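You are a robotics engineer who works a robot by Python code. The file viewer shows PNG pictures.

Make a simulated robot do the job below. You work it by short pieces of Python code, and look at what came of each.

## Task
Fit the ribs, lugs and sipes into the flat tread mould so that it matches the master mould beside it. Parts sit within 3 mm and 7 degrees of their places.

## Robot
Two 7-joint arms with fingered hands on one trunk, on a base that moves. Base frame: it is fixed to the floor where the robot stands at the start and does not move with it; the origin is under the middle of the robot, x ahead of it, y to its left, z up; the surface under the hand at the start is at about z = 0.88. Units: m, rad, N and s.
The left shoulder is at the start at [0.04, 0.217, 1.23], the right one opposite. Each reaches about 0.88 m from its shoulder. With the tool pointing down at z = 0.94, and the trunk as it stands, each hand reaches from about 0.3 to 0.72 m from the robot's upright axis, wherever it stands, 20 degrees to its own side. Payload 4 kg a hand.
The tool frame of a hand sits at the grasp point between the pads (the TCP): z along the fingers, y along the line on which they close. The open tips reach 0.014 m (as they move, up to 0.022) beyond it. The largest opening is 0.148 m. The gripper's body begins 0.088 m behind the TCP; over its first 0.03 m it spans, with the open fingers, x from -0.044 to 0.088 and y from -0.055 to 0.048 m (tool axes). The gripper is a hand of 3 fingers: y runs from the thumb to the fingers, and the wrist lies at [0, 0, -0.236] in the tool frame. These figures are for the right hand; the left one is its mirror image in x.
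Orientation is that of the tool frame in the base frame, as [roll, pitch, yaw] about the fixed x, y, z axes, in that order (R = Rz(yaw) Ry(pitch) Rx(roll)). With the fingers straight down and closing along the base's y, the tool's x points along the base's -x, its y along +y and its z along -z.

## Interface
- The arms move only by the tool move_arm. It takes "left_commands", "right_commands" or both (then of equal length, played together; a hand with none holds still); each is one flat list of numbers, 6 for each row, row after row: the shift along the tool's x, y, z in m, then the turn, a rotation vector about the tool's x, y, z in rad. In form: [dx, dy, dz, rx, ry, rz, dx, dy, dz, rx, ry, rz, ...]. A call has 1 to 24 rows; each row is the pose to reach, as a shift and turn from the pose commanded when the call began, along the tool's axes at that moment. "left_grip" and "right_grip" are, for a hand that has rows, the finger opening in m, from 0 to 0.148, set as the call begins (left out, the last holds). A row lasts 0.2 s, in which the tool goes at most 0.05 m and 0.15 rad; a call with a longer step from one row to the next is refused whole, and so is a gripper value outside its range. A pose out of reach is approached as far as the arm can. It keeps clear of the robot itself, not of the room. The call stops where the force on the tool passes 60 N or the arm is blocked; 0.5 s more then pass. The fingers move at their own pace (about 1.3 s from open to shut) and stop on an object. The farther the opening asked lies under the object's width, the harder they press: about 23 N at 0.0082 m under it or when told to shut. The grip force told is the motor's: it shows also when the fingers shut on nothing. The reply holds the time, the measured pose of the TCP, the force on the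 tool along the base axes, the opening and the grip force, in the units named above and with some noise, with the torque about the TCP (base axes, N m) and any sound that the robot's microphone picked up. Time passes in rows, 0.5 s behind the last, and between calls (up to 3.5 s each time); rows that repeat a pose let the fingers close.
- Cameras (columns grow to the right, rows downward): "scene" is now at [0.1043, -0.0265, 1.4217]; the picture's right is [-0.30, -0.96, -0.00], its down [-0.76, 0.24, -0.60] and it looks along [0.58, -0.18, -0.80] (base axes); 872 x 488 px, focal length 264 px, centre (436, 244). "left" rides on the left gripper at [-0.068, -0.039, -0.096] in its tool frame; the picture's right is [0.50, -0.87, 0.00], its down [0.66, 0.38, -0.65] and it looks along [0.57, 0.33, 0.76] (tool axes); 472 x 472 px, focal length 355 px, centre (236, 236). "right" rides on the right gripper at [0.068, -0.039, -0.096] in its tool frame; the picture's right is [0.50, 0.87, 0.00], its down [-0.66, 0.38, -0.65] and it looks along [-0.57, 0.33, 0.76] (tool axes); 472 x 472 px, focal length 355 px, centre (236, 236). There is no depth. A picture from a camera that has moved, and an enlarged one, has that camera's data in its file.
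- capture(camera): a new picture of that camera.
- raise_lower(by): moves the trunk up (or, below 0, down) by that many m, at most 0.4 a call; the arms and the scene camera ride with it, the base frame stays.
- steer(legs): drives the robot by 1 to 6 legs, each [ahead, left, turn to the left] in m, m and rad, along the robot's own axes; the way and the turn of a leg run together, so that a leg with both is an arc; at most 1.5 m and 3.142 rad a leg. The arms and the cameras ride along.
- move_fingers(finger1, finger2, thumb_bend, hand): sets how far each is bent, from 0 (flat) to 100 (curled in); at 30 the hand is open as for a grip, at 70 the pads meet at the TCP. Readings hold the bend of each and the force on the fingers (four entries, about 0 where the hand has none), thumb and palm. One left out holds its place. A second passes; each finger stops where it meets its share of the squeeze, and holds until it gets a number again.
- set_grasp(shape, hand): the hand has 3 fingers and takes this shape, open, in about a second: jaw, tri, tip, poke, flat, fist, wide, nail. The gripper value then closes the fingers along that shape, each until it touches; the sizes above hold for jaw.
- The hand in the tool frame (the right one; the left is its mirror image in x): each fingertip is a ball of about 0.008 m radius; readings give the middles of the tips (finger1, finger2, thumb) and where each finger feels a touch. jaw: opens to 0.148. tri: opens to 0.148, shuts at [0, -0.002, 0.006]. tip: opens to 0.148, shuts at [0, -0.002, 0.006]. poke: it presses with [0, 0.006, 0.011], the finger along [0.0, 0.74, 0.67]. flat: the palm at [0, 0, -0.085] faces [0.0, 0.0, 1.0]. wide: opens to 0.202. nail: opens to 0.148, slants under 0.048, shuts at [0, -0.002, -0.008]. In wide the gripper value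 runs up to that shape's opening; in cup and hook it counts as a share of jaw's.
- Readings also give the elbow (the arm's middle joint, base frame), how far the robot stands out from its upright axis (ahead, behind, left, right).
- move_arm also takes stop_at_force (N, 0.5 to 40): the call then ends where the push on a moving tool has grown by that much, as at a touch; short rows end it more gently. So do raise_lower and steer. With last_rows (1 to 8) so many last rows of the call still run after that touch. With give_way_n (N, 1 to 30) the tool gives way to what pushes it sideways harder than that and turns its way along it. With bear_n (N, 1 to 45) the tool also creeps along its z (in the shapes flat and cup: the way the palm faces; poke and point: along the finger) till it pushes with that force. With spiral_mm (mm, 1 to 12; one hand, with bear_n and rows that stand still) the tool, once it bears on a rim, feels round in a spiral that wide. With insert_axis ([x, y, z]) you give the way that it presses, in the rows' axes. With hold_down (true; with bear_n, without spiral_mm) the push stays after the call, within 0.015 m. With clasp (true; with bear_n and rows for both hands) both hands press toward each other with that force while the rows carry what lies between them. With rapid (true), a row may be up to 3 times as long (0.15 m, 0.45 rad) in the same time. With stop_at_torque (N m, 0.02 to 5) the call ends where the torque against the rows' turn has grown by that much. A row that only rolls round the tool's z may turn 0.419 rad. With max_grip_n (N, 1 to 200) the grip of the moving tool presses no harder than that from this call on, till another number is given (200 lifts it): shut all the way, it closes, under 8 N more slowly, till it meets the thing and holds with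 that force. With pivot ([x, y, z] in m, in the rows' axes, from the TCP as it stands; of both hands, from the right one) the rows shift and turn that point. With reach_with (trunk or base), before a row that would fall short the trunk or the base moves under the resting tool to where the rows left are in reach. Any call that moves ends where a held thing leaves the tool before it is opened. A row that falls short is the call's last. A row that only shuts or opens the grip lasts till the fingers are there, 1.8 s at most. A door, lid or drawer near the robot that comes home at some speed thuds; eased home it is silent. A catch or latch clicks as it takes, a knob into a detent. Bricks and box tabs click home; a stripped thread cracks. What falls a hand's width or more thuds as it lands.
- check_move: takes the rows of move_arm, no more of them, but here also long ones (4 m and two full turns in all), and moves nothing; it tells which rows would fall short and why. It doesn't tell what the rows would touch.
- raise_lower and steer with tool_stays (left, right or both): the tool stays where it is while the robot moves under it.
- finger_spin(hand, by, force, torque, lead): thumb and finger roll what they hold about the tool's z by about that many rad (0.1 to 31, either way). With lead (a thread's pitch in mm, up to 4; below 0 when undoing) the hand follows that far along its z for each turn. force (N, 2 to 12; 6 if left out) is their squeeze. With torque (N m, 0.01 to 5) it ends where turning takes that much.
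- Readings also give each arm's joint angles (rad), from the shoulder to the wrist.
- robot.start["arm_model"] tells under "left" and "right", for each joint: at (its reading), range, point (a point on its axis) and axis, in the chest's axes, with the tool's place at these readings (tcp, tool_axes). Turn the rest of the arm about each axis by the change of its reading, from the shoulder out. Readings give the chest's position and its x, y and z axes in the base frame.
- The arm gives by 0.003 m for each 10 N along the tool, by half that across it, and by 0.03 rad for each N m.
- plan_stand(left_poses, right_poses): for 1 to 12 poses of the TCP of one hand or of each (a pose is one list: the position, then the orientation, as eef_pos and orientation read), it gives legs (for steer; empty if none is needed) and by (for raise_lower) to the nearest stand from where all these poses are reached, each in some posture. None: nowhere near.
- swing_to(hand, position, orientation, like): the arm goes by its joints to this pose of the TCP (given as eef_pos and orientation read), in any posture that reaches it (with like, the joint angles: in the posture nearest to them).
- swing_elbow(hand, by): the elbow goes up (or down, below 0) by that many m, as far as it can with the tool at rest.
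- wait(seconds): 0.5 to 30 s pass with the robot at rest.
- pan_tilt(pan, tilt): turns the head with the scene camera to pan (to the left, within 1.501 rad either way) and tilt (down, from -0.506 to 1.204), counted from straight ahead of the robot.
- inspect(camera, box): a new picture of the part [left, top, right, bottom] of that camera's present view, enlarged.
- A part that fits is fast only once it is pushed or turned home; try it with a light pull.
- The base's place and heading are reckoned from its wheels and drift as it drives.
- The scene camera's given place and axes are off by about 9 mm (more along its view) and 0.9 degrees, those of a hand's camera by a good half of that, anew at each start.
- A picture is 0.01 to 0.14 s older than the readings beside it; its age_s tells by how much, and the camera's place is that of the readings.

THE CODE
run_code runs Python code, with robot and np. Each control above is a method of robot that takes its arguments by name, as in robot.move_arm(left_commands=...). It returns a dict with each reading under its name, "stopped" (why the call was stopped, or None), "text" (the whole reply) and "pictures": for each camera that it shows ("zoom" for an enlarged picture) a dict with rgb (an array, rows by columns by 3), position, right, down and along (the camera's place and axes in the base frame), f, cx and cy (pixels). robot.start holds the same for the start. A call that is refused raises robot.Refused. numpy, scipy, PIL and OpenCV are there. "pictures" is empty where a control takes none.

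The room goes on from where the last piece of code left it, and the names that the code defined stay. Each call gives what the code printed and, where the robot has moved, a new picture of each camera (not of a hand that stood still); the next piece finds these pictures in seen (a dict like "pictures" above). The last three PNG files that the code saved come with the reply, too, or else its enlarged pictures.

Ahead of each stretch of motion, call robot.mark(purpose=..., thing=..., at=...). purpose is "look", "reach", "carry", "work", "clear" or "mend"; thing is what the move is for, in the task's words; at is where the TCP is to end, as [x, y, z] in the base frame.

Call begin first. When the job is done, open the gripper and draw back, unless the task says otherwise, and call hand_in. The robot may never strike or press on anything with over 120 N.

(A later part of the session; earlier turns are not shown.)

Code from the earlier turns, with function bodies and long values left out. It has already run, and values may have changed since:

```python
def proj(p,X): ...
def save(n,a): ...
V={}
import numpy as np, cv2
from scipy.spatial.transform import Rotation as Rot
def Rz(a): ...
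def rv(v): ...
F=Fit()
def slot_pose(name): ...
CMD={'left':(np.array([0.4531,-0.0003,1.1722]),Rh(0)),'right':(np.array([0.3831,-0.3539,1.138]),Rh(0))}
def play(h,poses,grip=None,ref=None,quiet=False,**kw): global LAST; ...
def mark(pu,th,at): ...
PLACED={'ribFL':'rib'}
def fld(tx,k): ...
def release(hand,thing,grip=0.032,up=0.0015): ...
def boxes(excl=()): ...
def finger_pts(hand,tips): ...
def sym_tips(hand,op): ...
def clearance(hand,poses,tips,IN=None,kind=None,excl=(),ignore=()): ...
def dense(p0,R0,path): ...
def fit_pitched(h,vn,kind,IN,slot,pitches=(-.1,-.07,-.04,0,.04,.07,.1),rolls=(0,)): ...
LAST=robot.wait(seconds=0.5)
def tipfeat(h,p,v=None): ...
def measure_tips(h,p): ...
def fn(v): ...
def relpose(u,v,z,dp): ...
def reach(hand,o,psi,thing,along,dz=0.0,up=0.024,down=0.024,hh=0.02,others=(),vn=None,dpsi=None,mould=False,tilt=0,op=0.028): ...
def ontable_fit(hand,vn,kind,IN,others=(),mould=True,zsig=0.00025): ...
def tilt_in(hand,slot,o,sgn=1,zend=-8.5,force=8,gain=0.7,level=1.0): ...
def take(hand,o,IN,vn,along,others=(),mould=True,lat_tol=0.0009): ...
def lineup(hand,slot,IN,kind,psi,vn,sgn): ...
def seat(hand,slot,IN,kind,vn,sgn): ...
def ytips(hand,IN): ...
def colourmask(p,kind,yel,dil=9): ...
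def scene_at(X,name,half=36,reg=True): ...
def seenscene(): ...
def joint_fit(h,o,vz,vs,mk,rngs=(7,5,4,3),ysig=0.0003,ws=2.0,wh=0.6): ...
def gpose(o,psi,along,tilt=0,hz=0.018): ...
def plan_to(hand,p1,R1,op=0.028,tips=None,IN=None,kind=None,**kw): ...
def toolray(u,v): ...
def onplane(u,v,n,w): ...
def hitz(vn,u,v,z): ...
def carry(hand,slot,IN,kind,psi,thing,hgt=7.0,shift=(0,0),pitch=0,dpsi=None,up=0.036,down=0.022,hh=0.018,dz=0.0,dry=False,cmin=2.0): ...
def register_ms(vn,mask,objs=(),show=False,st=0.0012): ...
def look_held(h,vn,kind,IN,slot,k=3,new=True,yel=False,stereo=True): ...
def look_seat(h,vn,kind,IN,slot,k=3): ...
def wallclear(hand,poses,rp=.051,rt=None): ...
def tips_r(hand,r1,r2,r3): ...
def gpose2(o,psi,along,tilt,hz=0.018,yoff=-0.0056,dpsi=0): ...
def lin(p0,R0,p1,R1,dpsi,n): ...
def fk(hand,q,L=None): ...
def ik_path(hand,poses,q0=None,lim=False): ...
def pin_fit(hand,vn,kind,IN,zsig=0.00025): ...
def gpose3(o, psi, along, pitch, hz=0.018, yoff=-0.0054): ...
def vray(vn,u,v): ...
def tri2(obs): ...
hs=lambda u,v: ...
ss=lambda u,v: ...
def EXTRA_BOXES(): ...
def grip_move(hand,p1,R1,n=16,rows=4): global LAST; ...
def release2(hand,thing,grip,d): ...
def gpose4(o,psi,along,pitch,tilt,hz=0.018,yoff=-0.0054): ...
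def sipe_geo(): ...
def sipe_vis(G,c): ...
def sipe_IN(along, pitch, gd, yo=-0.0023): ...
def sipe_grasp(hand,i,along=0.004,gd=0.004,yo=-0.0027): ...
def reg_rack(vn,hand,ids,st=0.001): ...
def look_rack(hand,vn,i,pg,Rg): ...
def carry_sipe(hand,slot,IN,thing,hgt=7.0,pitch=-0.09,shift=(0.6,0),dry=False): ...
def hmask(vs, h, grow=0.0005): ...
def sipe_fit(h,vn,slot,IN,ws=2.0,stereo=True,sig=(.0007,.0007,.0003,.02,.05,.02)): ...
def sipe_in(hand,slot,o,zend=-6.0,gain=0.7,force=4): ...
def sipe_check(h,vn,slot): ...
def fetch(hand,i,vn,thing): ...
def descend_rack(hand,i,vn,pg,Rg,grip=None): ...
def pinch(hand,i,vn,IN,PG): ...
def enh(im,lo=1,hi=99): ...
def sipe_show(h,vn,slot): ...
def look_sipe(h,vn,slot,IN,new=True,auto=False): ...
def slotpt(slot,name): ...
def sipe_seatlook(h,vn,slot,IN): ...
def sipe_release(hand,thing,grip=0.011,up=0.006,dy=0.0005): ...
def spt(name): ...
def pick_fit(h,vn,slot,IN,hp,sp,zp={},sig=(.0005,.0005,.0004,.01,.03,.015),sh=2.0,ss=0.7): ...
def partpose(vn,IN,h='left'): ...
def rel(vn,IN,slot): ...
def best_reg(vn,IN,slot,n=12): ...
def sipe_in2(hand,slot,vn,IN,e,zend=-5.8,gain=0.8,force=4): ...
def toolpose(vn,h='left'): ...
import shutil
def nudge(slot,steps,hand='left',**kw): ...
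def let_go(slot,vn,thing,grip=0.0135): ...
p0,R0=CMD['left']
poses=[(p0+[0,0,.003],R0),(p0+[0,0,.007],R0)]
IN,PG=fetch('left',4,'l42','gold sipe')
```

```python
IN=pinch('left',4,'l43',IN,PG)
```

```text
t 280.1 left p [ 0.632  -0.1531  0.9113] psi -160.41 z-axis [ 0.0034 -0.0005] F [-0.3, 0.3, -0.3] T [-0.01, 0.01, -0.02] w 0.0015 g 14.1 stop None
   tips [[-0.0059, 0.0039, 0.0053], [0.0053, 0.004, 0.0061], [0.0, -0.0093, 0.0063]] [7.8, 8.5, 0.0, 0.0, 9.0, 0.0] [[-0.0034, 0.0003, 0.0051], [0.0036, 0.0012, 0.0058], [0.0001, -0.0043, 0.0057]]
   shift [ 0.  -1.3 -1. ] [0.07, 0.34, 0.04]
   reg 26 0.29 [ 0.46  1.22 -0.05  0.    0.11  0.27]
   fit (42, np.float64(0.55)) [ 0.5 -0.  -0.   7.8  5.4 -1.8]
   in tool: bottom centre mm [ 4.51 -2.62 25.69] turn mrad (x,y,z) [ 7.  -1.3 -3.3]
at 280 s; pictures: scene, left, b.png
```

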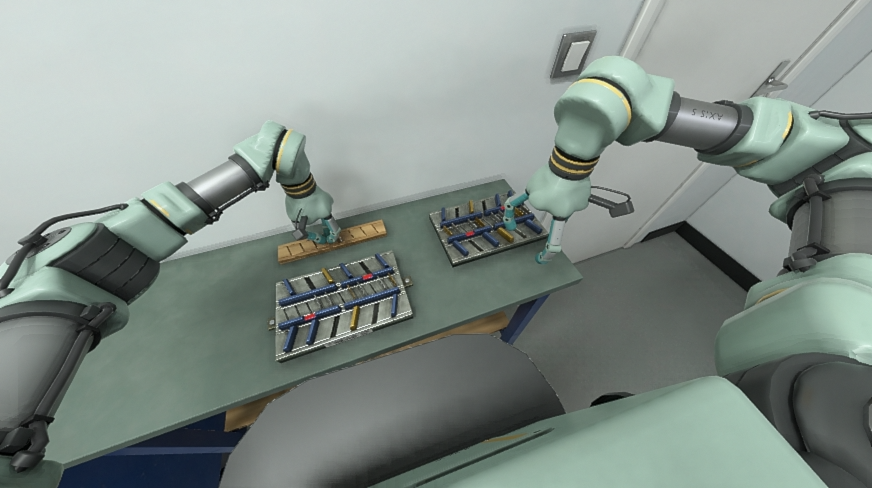

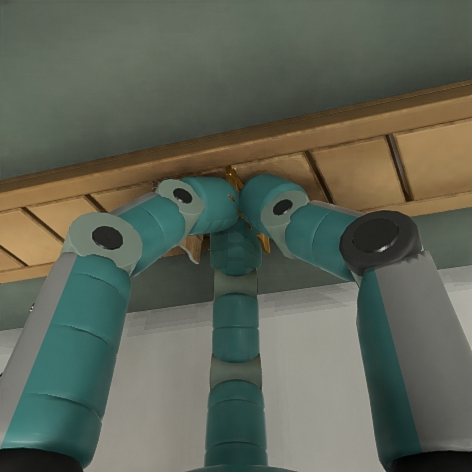

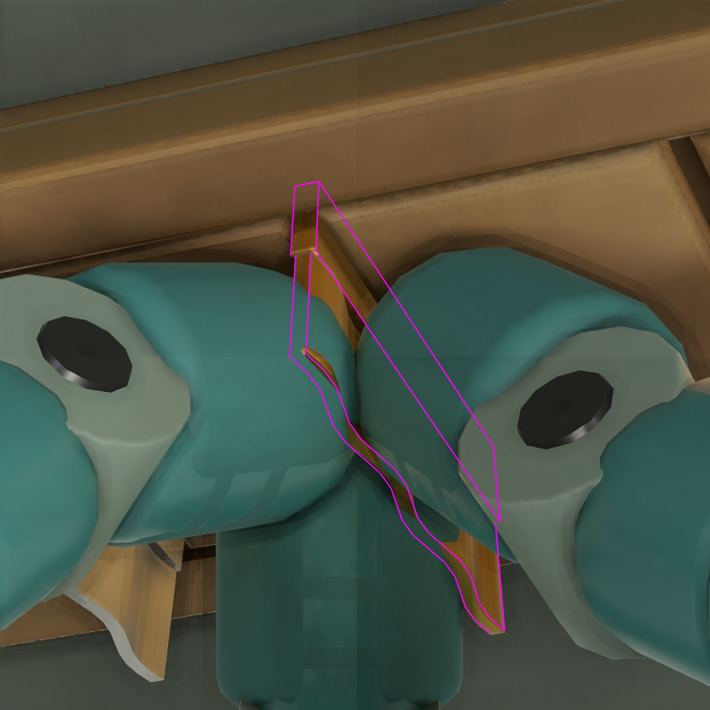

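```python
IN=(IN[0],IN[1]+np.array([-.0003,0,0]))
carry_sipe('left','sipe2',IN,'gold sipe',hgt=6.5)
IN=look_sipe('left','l43a','sipe2',IN)
print(best_reg('l43a',IN,'sipe2'))
```

```text
11 [(('part', 'plate'), 5.0, 34), (('part', 'ribFL'), 5.1, 33), (('part', 'ribNL'), 6.3, 32), (('fingers', 'ribNL'), 8.5, 34)] (33.7, 'wrist', 0, 44) [0.916, 0.924, 0.94, 0.955, 0.957, 0.957, 0.957, 0.956, 0.954, 0.946, 0.935]
t 282.8 left p [ 0.4513 -0.0874  0.9335] psi -160.43 z-axis [0.0872 0.0261] F [-0.2, -0.4, 0.4] T [0.01, 0.02, 0.0] w 0.0014 g 13.7 stop None
   >> left joints allow a turn about the tool's z of: [6.283, -0.524]
   err mm [-0.99 -1.07 -1.86] mrad [1.9 0.9 5.4] rows 11
   tips [[-0.0059, 0.0039, 0.0053], [0.0058, 0.0037, 0.0049], [0.0, -0.0093, 0.0063]]
   reg (59, 0.5, 0.86) [ 0.32 -1.38 -1.91  0.45 -1.57  0.57]
   true - cmd mm [-0.37 -2.09 -3.44] mrad [ 1.9 -0.6  5.1]
   as before [-0.43 -1.77  3.07] [  1.8 -91.2   5. ] scene reg (40, 0.41, 0.62)
   reg (78, 0.37, 0.65) [-0.09  0.42  6.72]
   reg (78, 0.46, 0.68) [-0.13  0.5   6.6 ]
   reg (78, 0.42, 0.7) [-0.06  0.4   6.82]
[-0.09  0.42  6.72]
at 283 s; pictures: scene, left, a.png
```

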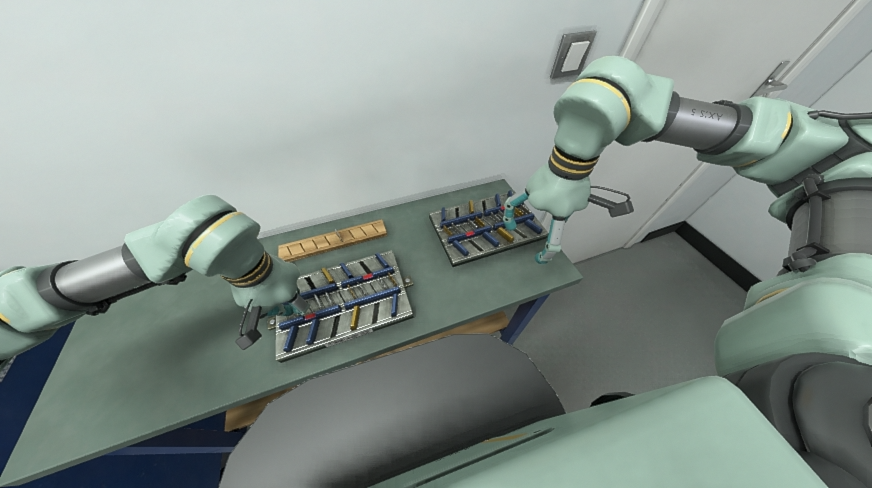

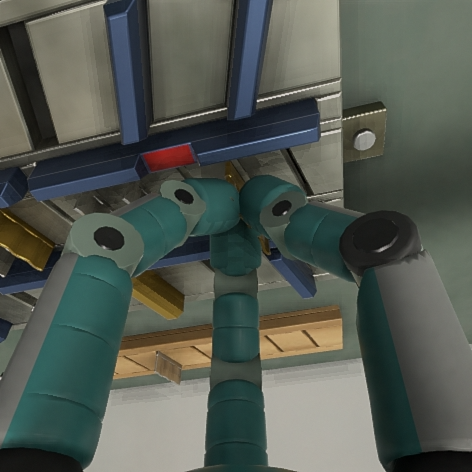

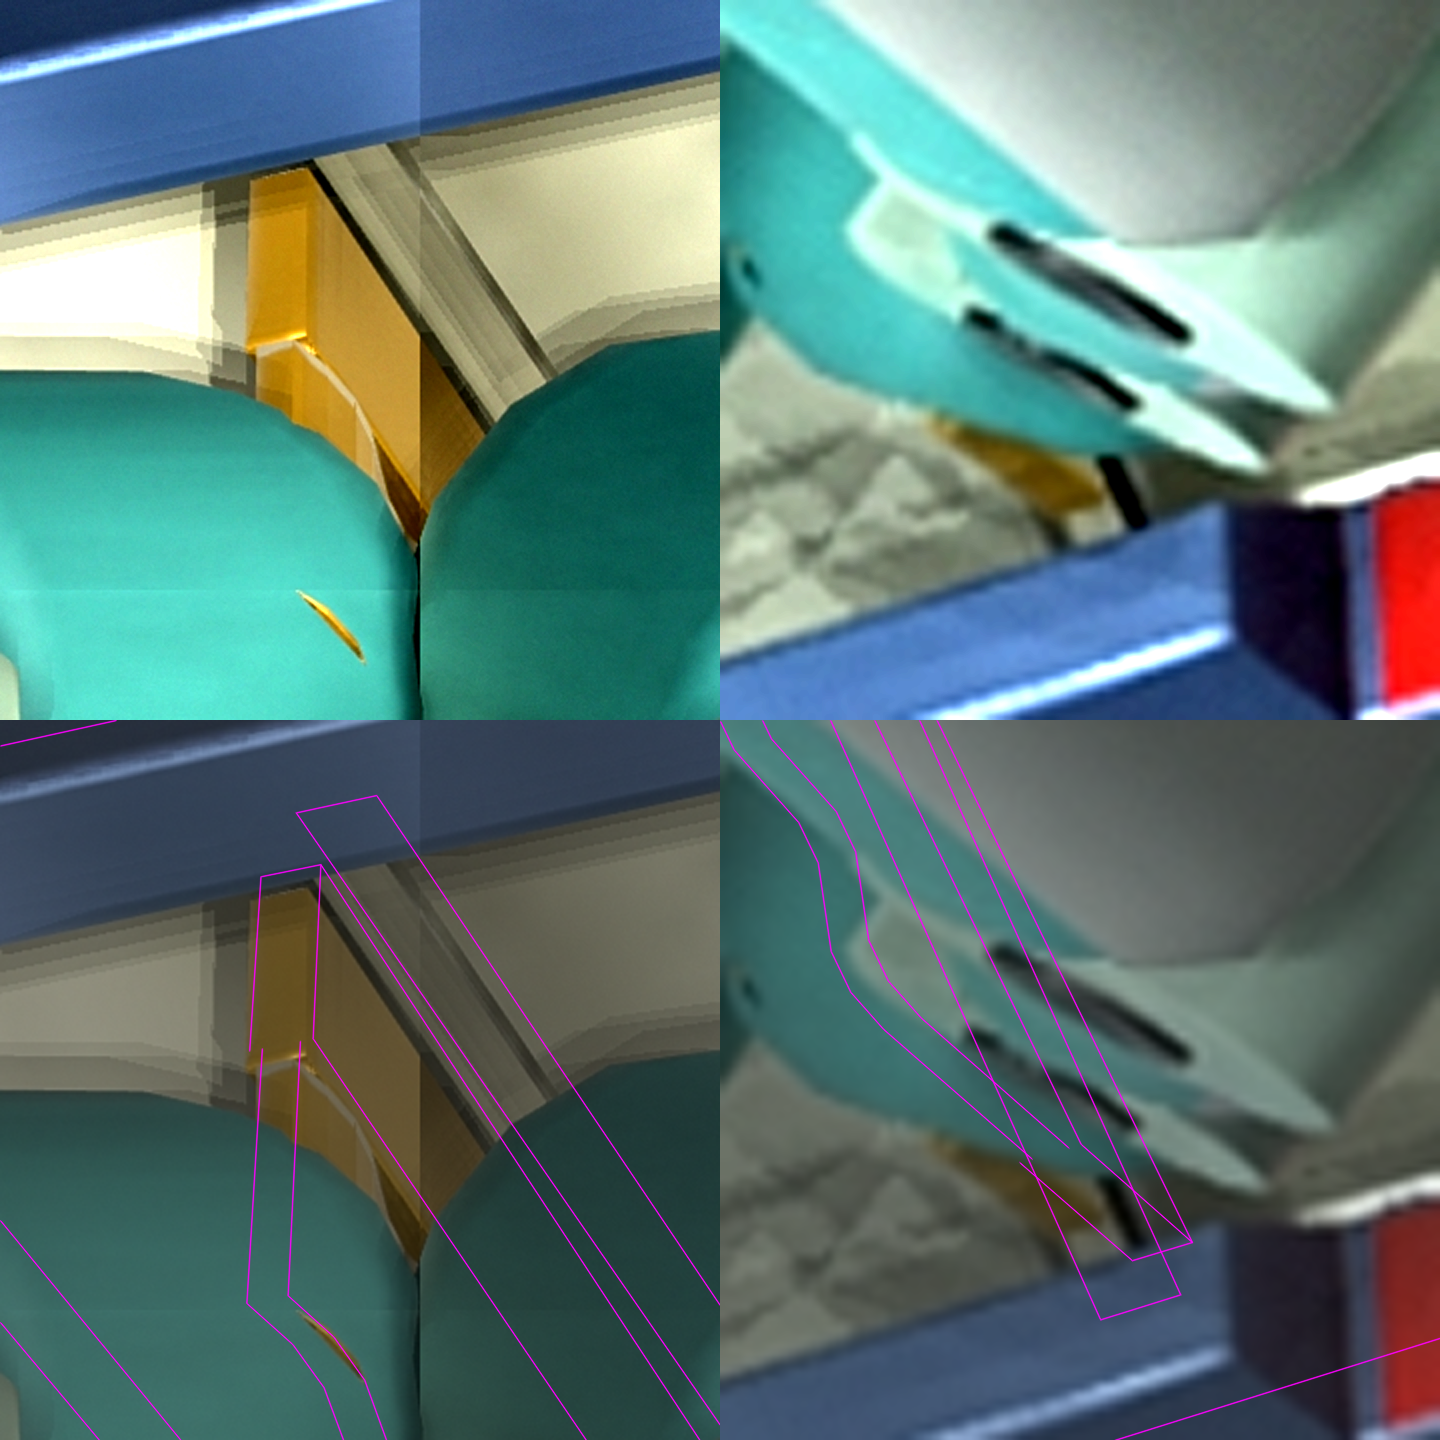

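```python
IN0=IN
IN=pick_fit('left','l43a','sipe2',IN0,dict(Br=(250,180),Bl=(308,167),Fr=(247,350),Fl=(307,334),Tl=(298,591),**{'Sl~':(466,262)}),dict(Fl=(933,425),Bl=(1049,518),Br=(1107,500)),sig=(.001,.001,.0004,.02,.05,.015))
c,a=slot_pose('sipe2')
p=V['l43as']; uv=proj(p,c+Rz(a)@np.array([-.015,0,0.005])); u,v=int(uv[0]),int(uv[1])
save('b.png',F.draw('l43as',['mould','h_l43a'],box=[u-130,v-80,u+220,v+120],sc=4))
save('a.png',F.draw('l43a',['mould','h_l43a'],box=[0,100,1200,850],sc=1.2))
```

```text
picked [-0.01 -0.25  6.74] [-24.5 -85.9   5.7] res [-0.2 -0.2  0.3 -0.3 -0.2  0.1  0.6  0.7 -0.4 -0.3 -0.  -1.1 -0.3  0.2  0.2  0.6  0.   0.6 -0.5  0.2  0.3 -0.6  0.1 -0.3 -0.1 -0.1]
   near bottom end in slot frame (slot end -16.9) [-16.35  -0.36   5.34]
   in tool: bottom centre mm [ 4.66 -1.97 25.66] turn mrad (x,y,z) [-21.9  -3.3  -9.8]
at 283 s; pictures: b.png, a.png
```

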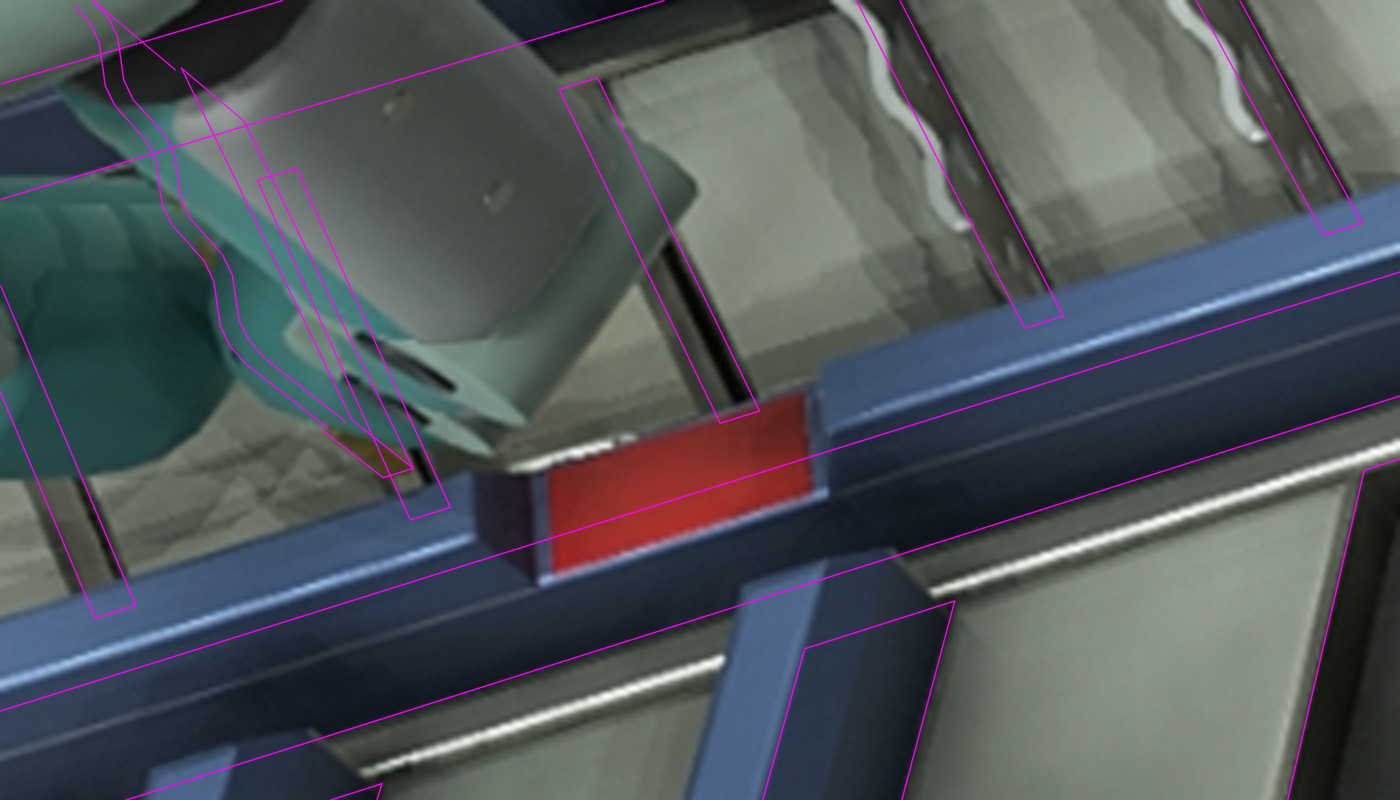

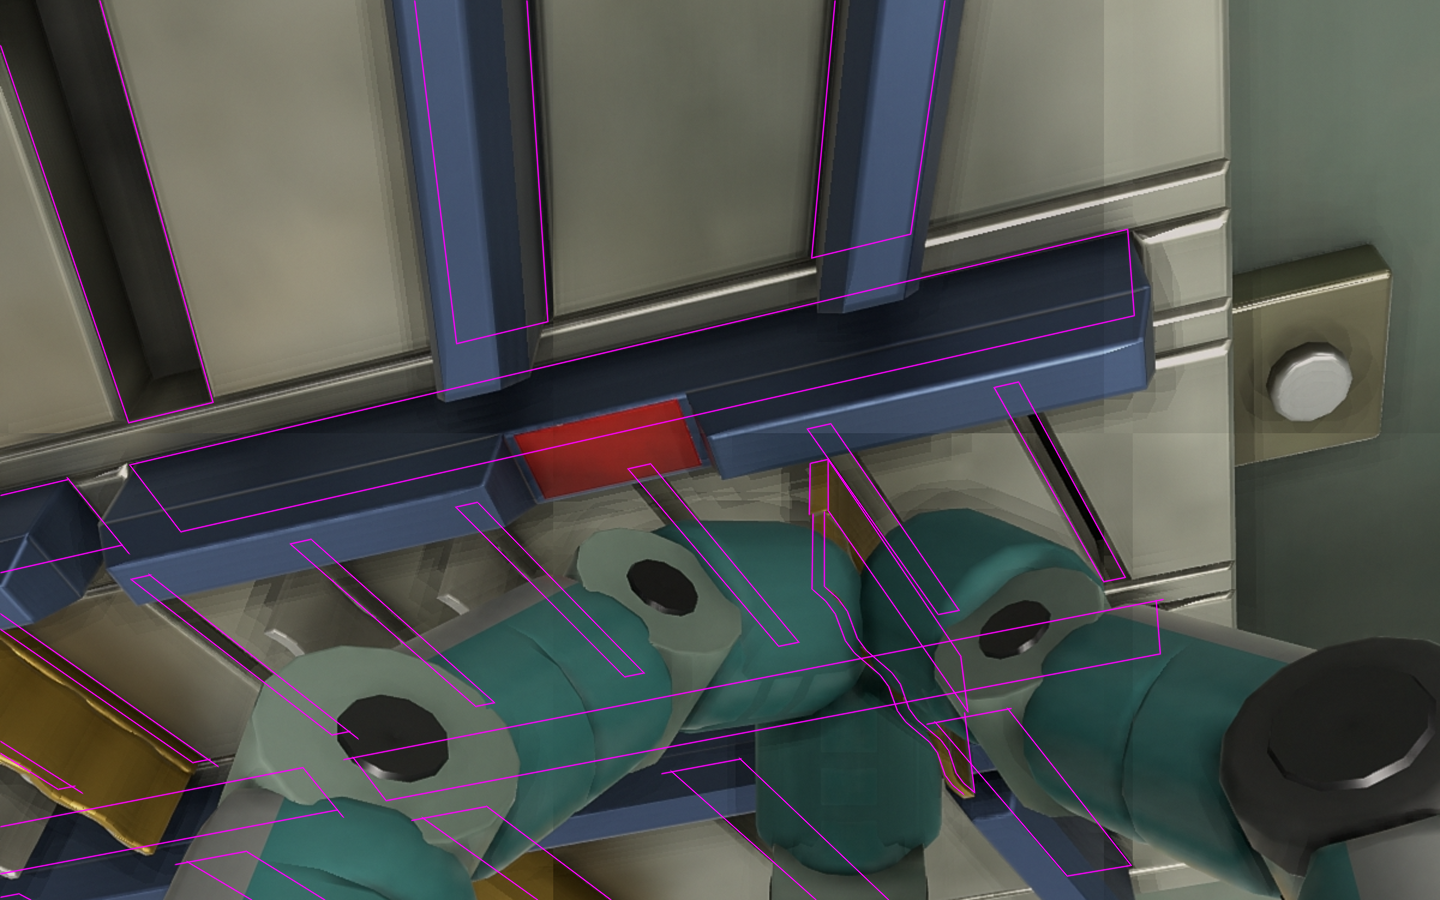

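```python
def approach(slot,vn,IN,e,tgt=(0.85,0,3.0),n=2,pitch=-0.09):
    c,a=slot_pose(slot); p0,R0=CMD['left']; Ro,_=partpose(vn,IN); Q=Rz(-a)@Ro
    if Q[0,0]<0: Q=Q@Rz(np.pi)
    ro=Rot.from_matrix(Q).as_rotvec(); d=np.array([0,pitch,0])-ro; d[np.abs(d)<.009]=0; print('turn',np.round(d*1000,1))
    tb=p0+R0@IN[1]; dd=Rz(a)@(np.array(tgt)-np.array(e))/1000; poses=[]
    for f in np.arange(1,n+1)/n:
        G_=Rz(a)@rv(d*f)@Rz(-a); poses.append((tb+dd*f+G_@(p0-tb),G_@R0))
    play('left',poses,ref=CMD['left']); CMD['left']=poses[-1]
approach('sipe2','l43a',IN,(-0.01,-0.2,6.74),tgt=(0.85,0,3.2))
IN=look_sipe('left','l43b','sipe2',IN)
print(best_reg('l43b',IN,'sipe2'))
```

```text
turn [24.5  0.   0. ]
t 283.5 left p [ 0.4523 -0.0865  0.9325] psi -160.50 z-axis [0.0837 0.045 ] F [0.1, -0.3, 0.6] T [0.01, -0.03, -0.01] w 0.0014 g 14.5 stop None
   >> left joints allow a turn about the tool's z of: [6.283, -0.524]
   err mm [0.1  0.01 0.57] mrad [-5.9 -7.2  3.4] rows 2
   reg (47, 0.26, 0.48) [ 0.71 -0.27  0.14  0.34  0.22 -0.9 ]
   true - cmd mm [0.75 0.27 0.28] mrad [-5.6 -5.8  1.8]
   as before [ 1.73 -0.22  3.49] [ -7.2 -89.6   6.8] scene reg (37, 0.44, 0.63)
   reg (59, 0.31, 0.56) [1.87 0.02 4.19]
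   reg (59, 0.3, 0.56) [1.87 0.02 4.19]
   reg (60, 0.31, 0.59) [1.87 0.02 4.19]
[1.87 0.02 4.19]
at 284 s; pictures: scene, a.png
```

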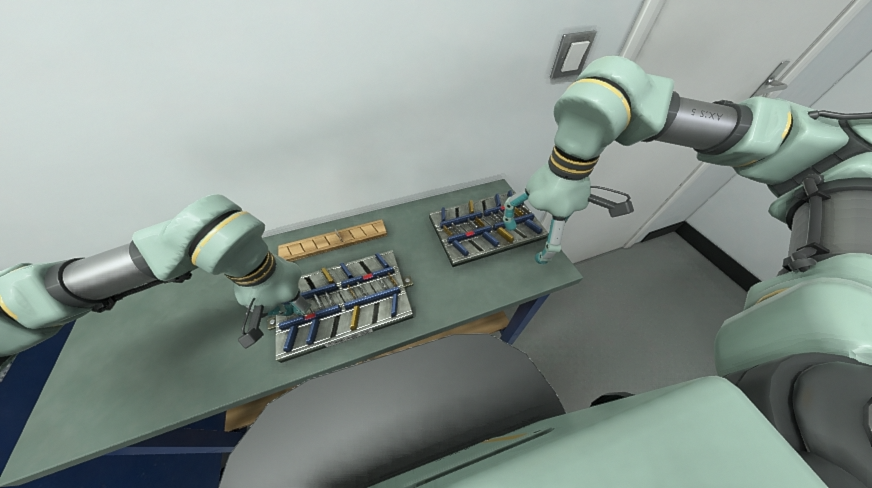

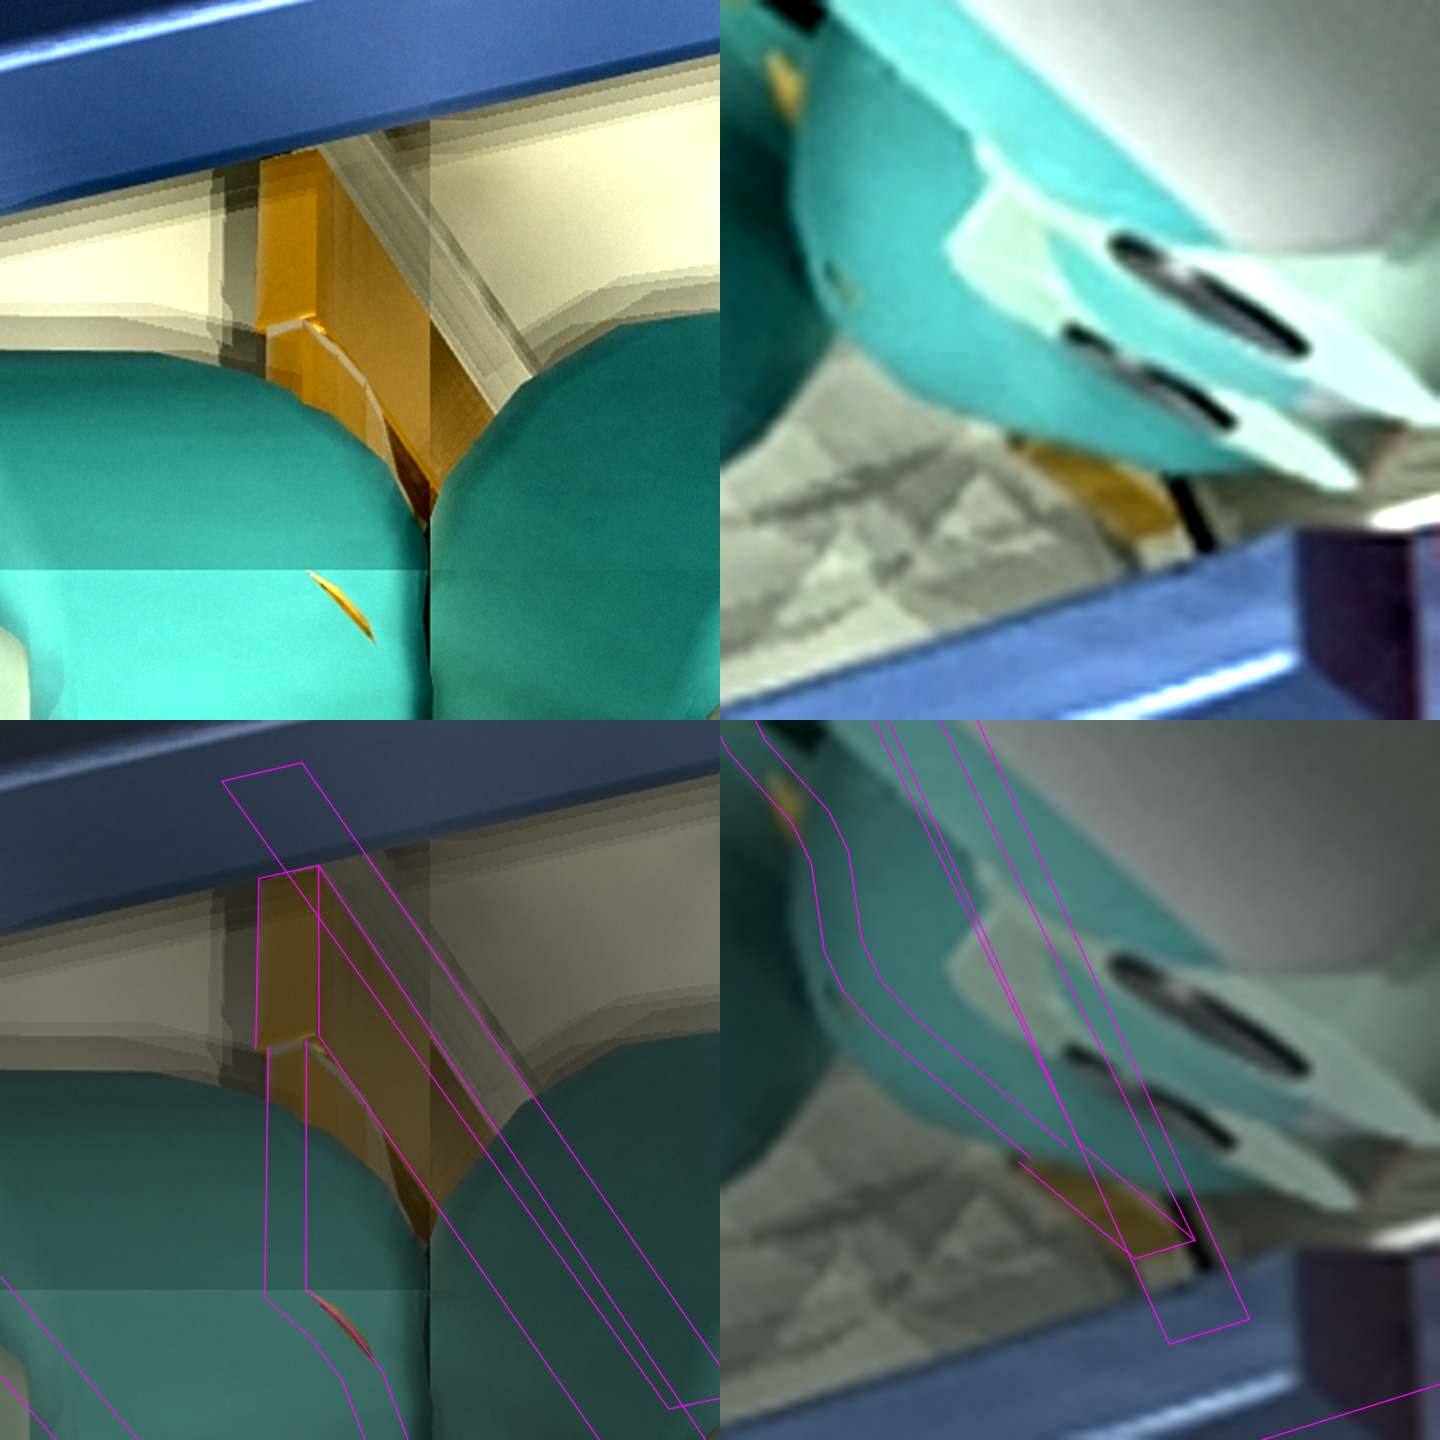

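```python
IN1=IN
IN=pick_fit('left','l43b','sipe2',IN1,dict(Br=(260,160),Bl=(318,147),Fr=(257,330),Fl=(317,314),Tl=(308,571),**{'Sl~':(448,254)}),dict(Fl=(1010,447),Bl=(1127,541),Br=(1184,523)),sig=(.0002,.0002,.0002,.005,.01,.005))
p=V['l43bs']; uv=proj(p,c+Rz(a)@np.array([-.015,0,0.005])); u,v=int(uv[0]),int(uv[1])
save('b.png',F.draw('l43bs',['mould','h_l43b'],box=[u-130,v-40,u+220,v+80],sc=4))
save('a.png',F.draw('l43b',['mould','h_l43b'],box=[0,250,1200,750],sc=1.2))
```

```text
picked [ 1.54 -0.04  4.18] [ -5.8 -87.2   4. ] res [-0.2 -0.2  0.2 -0.2 -0.2  0.1  0.6  0.7 -0.2 -0.4 -0.1 -0.1 -0.5 -0.2  0.2  0.4  0.2 -0.  -0.1  0.   0.  -0.2  0.  -0.3 -0.2 -0. ]
   near bottom end in slot frame (slot end -16.9) [-14.8   -0.1    2.76]
   in tool: bottom centre mm [ 4.66 -1.96 25.65] turn mrad (x,y,z) [-23.4  -3.3 -10.1]
at 284 s; pictures: b.png, a.png
```

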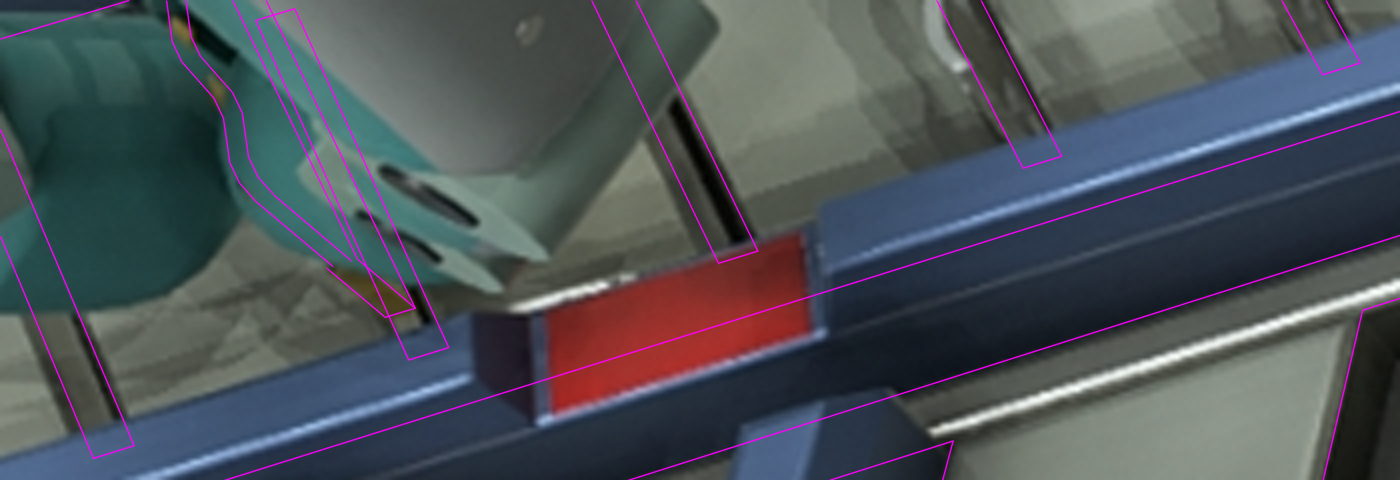

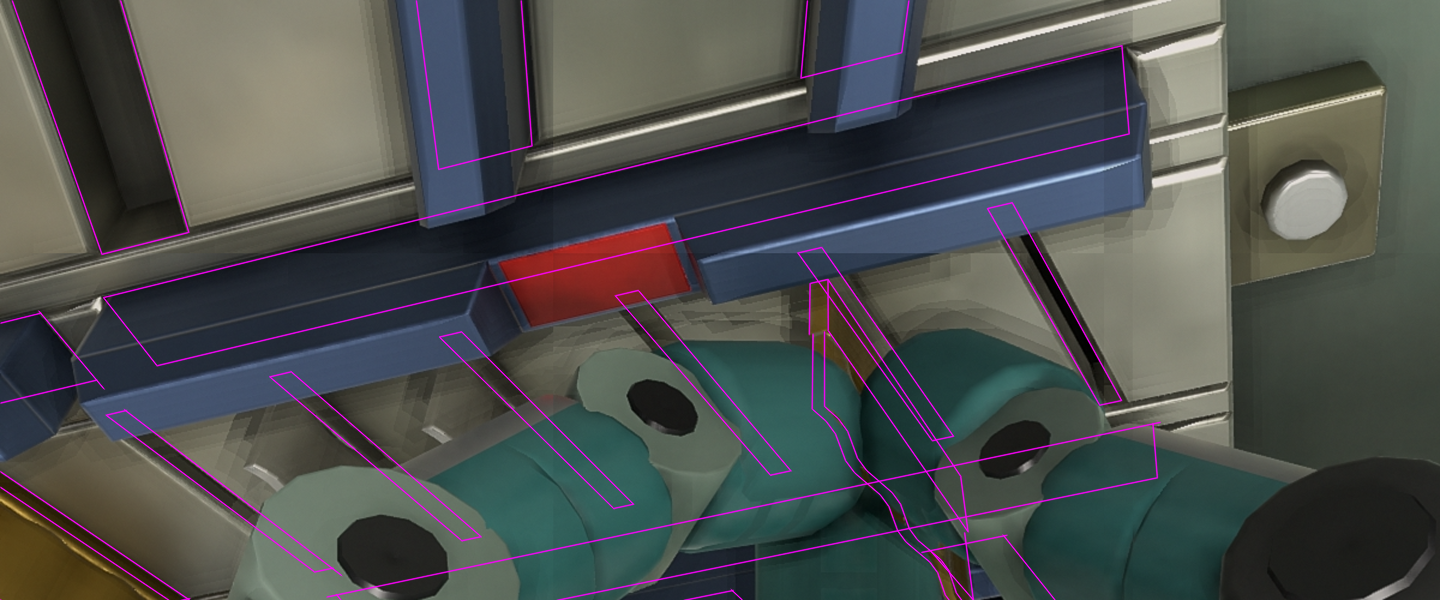

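```python
sipe_in2('left','sipe2','l43b',IN,(1.5,0.0,4.0),zend=-5.8,gain=0.8)
sipe_seatlook('left','l43c','sipe2',IN); print(best_reg('l43c',IN,'sipe2'))
```

```text
ro [ -5.8 -87.2   4. ]
[(('fingers', 'ribNL'), 1.2, 0), (('fingers', 'ribFL'), 2.8, 0), (('fingers', 'plate'), 5.8, 0), (('fingers', 'lugN2'), 13.0, 0)]
t 285.6 left p [ 0.4529 -0.0857  0.9225] psi -160.56 z-axis [0.0026 0.0227] F [-0.3, -0.6, 0.5] T [-0.03, -0.02, 0.01] w 0.0014 g 14.0 stop None
   >> left joints allow a turn about the tool's z of: [6.109, -0.698]
   err mm [-0.56  0.22 -1.11] mrad [ 4.8 -5.5  4.8] rows 9
   reg (41, 0.55, 0.92) [ 0.99 -0.87 -0.77 -1.2  -1.86 -2.91]
   if unmoved in hand [ 0.88 -0.32 -7.22] [-4.6 -6.8  5.4]
   true - cmd mm [ 0.72 -0.08 -1.64]
   reg (61, 0.25, 0.57) [ 0.99  1.08 -5.25]
   reg (62, 0.45, 0.67) [ 1.22  0.68 -5.43]
   reg (62, 0.43, 0.68) [ 1.17  0.72 -5.43]
[ 0.99  1.08 -5.25]
at 286 s; pictures: scene, left, a.png
```

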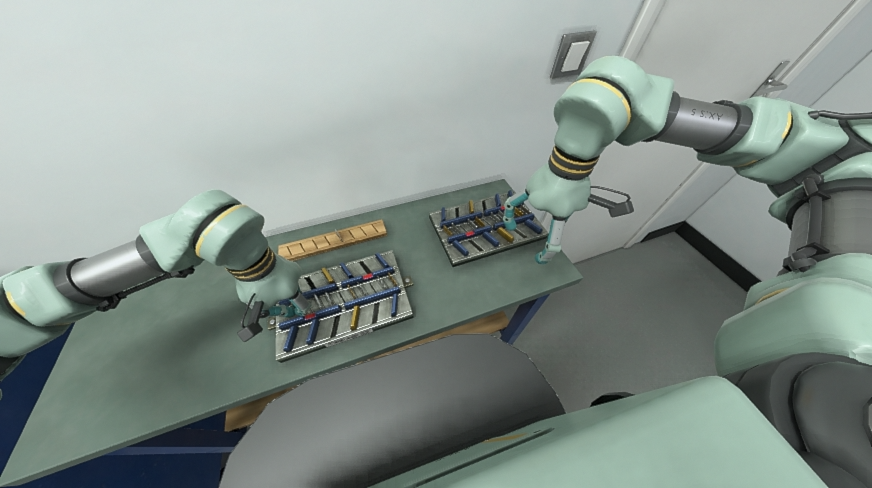

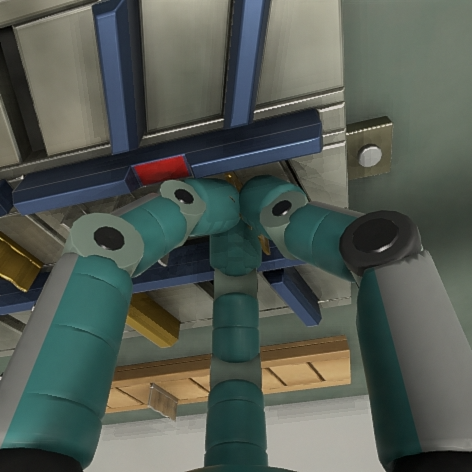

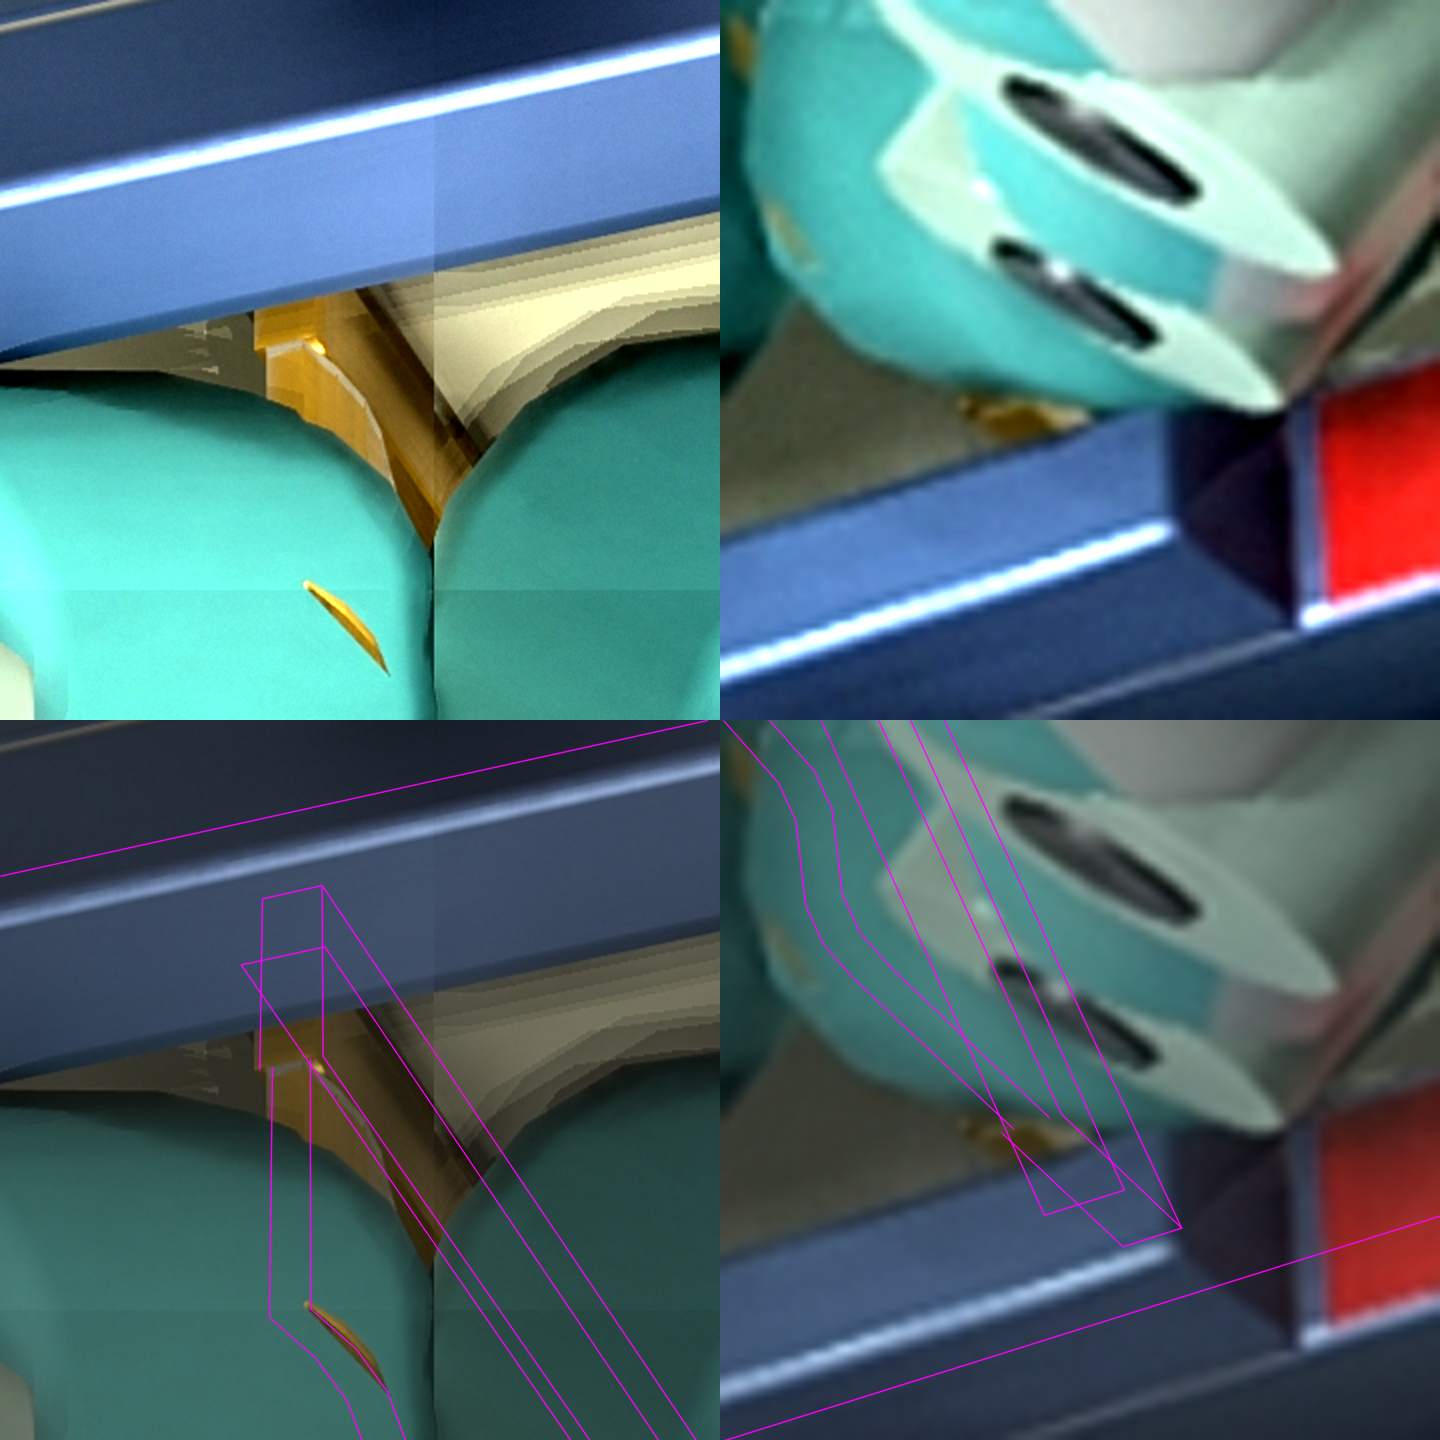

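```python
let_go('sipe2','l43d','gold sipe')
```

```text
t 286.6 left p [ 0.4542 -0.0861  0.9255] psi -160.56 z-axis [0.0026 0.0227] F [0.5, -0.1, -0.3] T [-0.04, -0.02, 0.03] w 0.0135 g 0.0 stop None
   >> left joints allow a turn about the tool's z of: [6.109, -0.698]
   err mm [ 0.02 -0.11  1.02] mrad [1.6 0.6 3.6] rows 2
[[-0.0102, 0.006, 0.0035], [0.0105, 0.0068, 0.0045], [0.0001, -0.0144, 0.0063]] [0.0, 0.1, 0.0, 0.1, 0.1, 0.1]
   reg (47, 0.35, 0.63) [ 0.72 -1.82 -1.87  1.21 -1.49  0.66]
   hand 0.67 [ -0.12  -0.15 -11.61] [ 20.9 -15.8  -5.4]
at 287 s; pictures: scene, left, a.png
```

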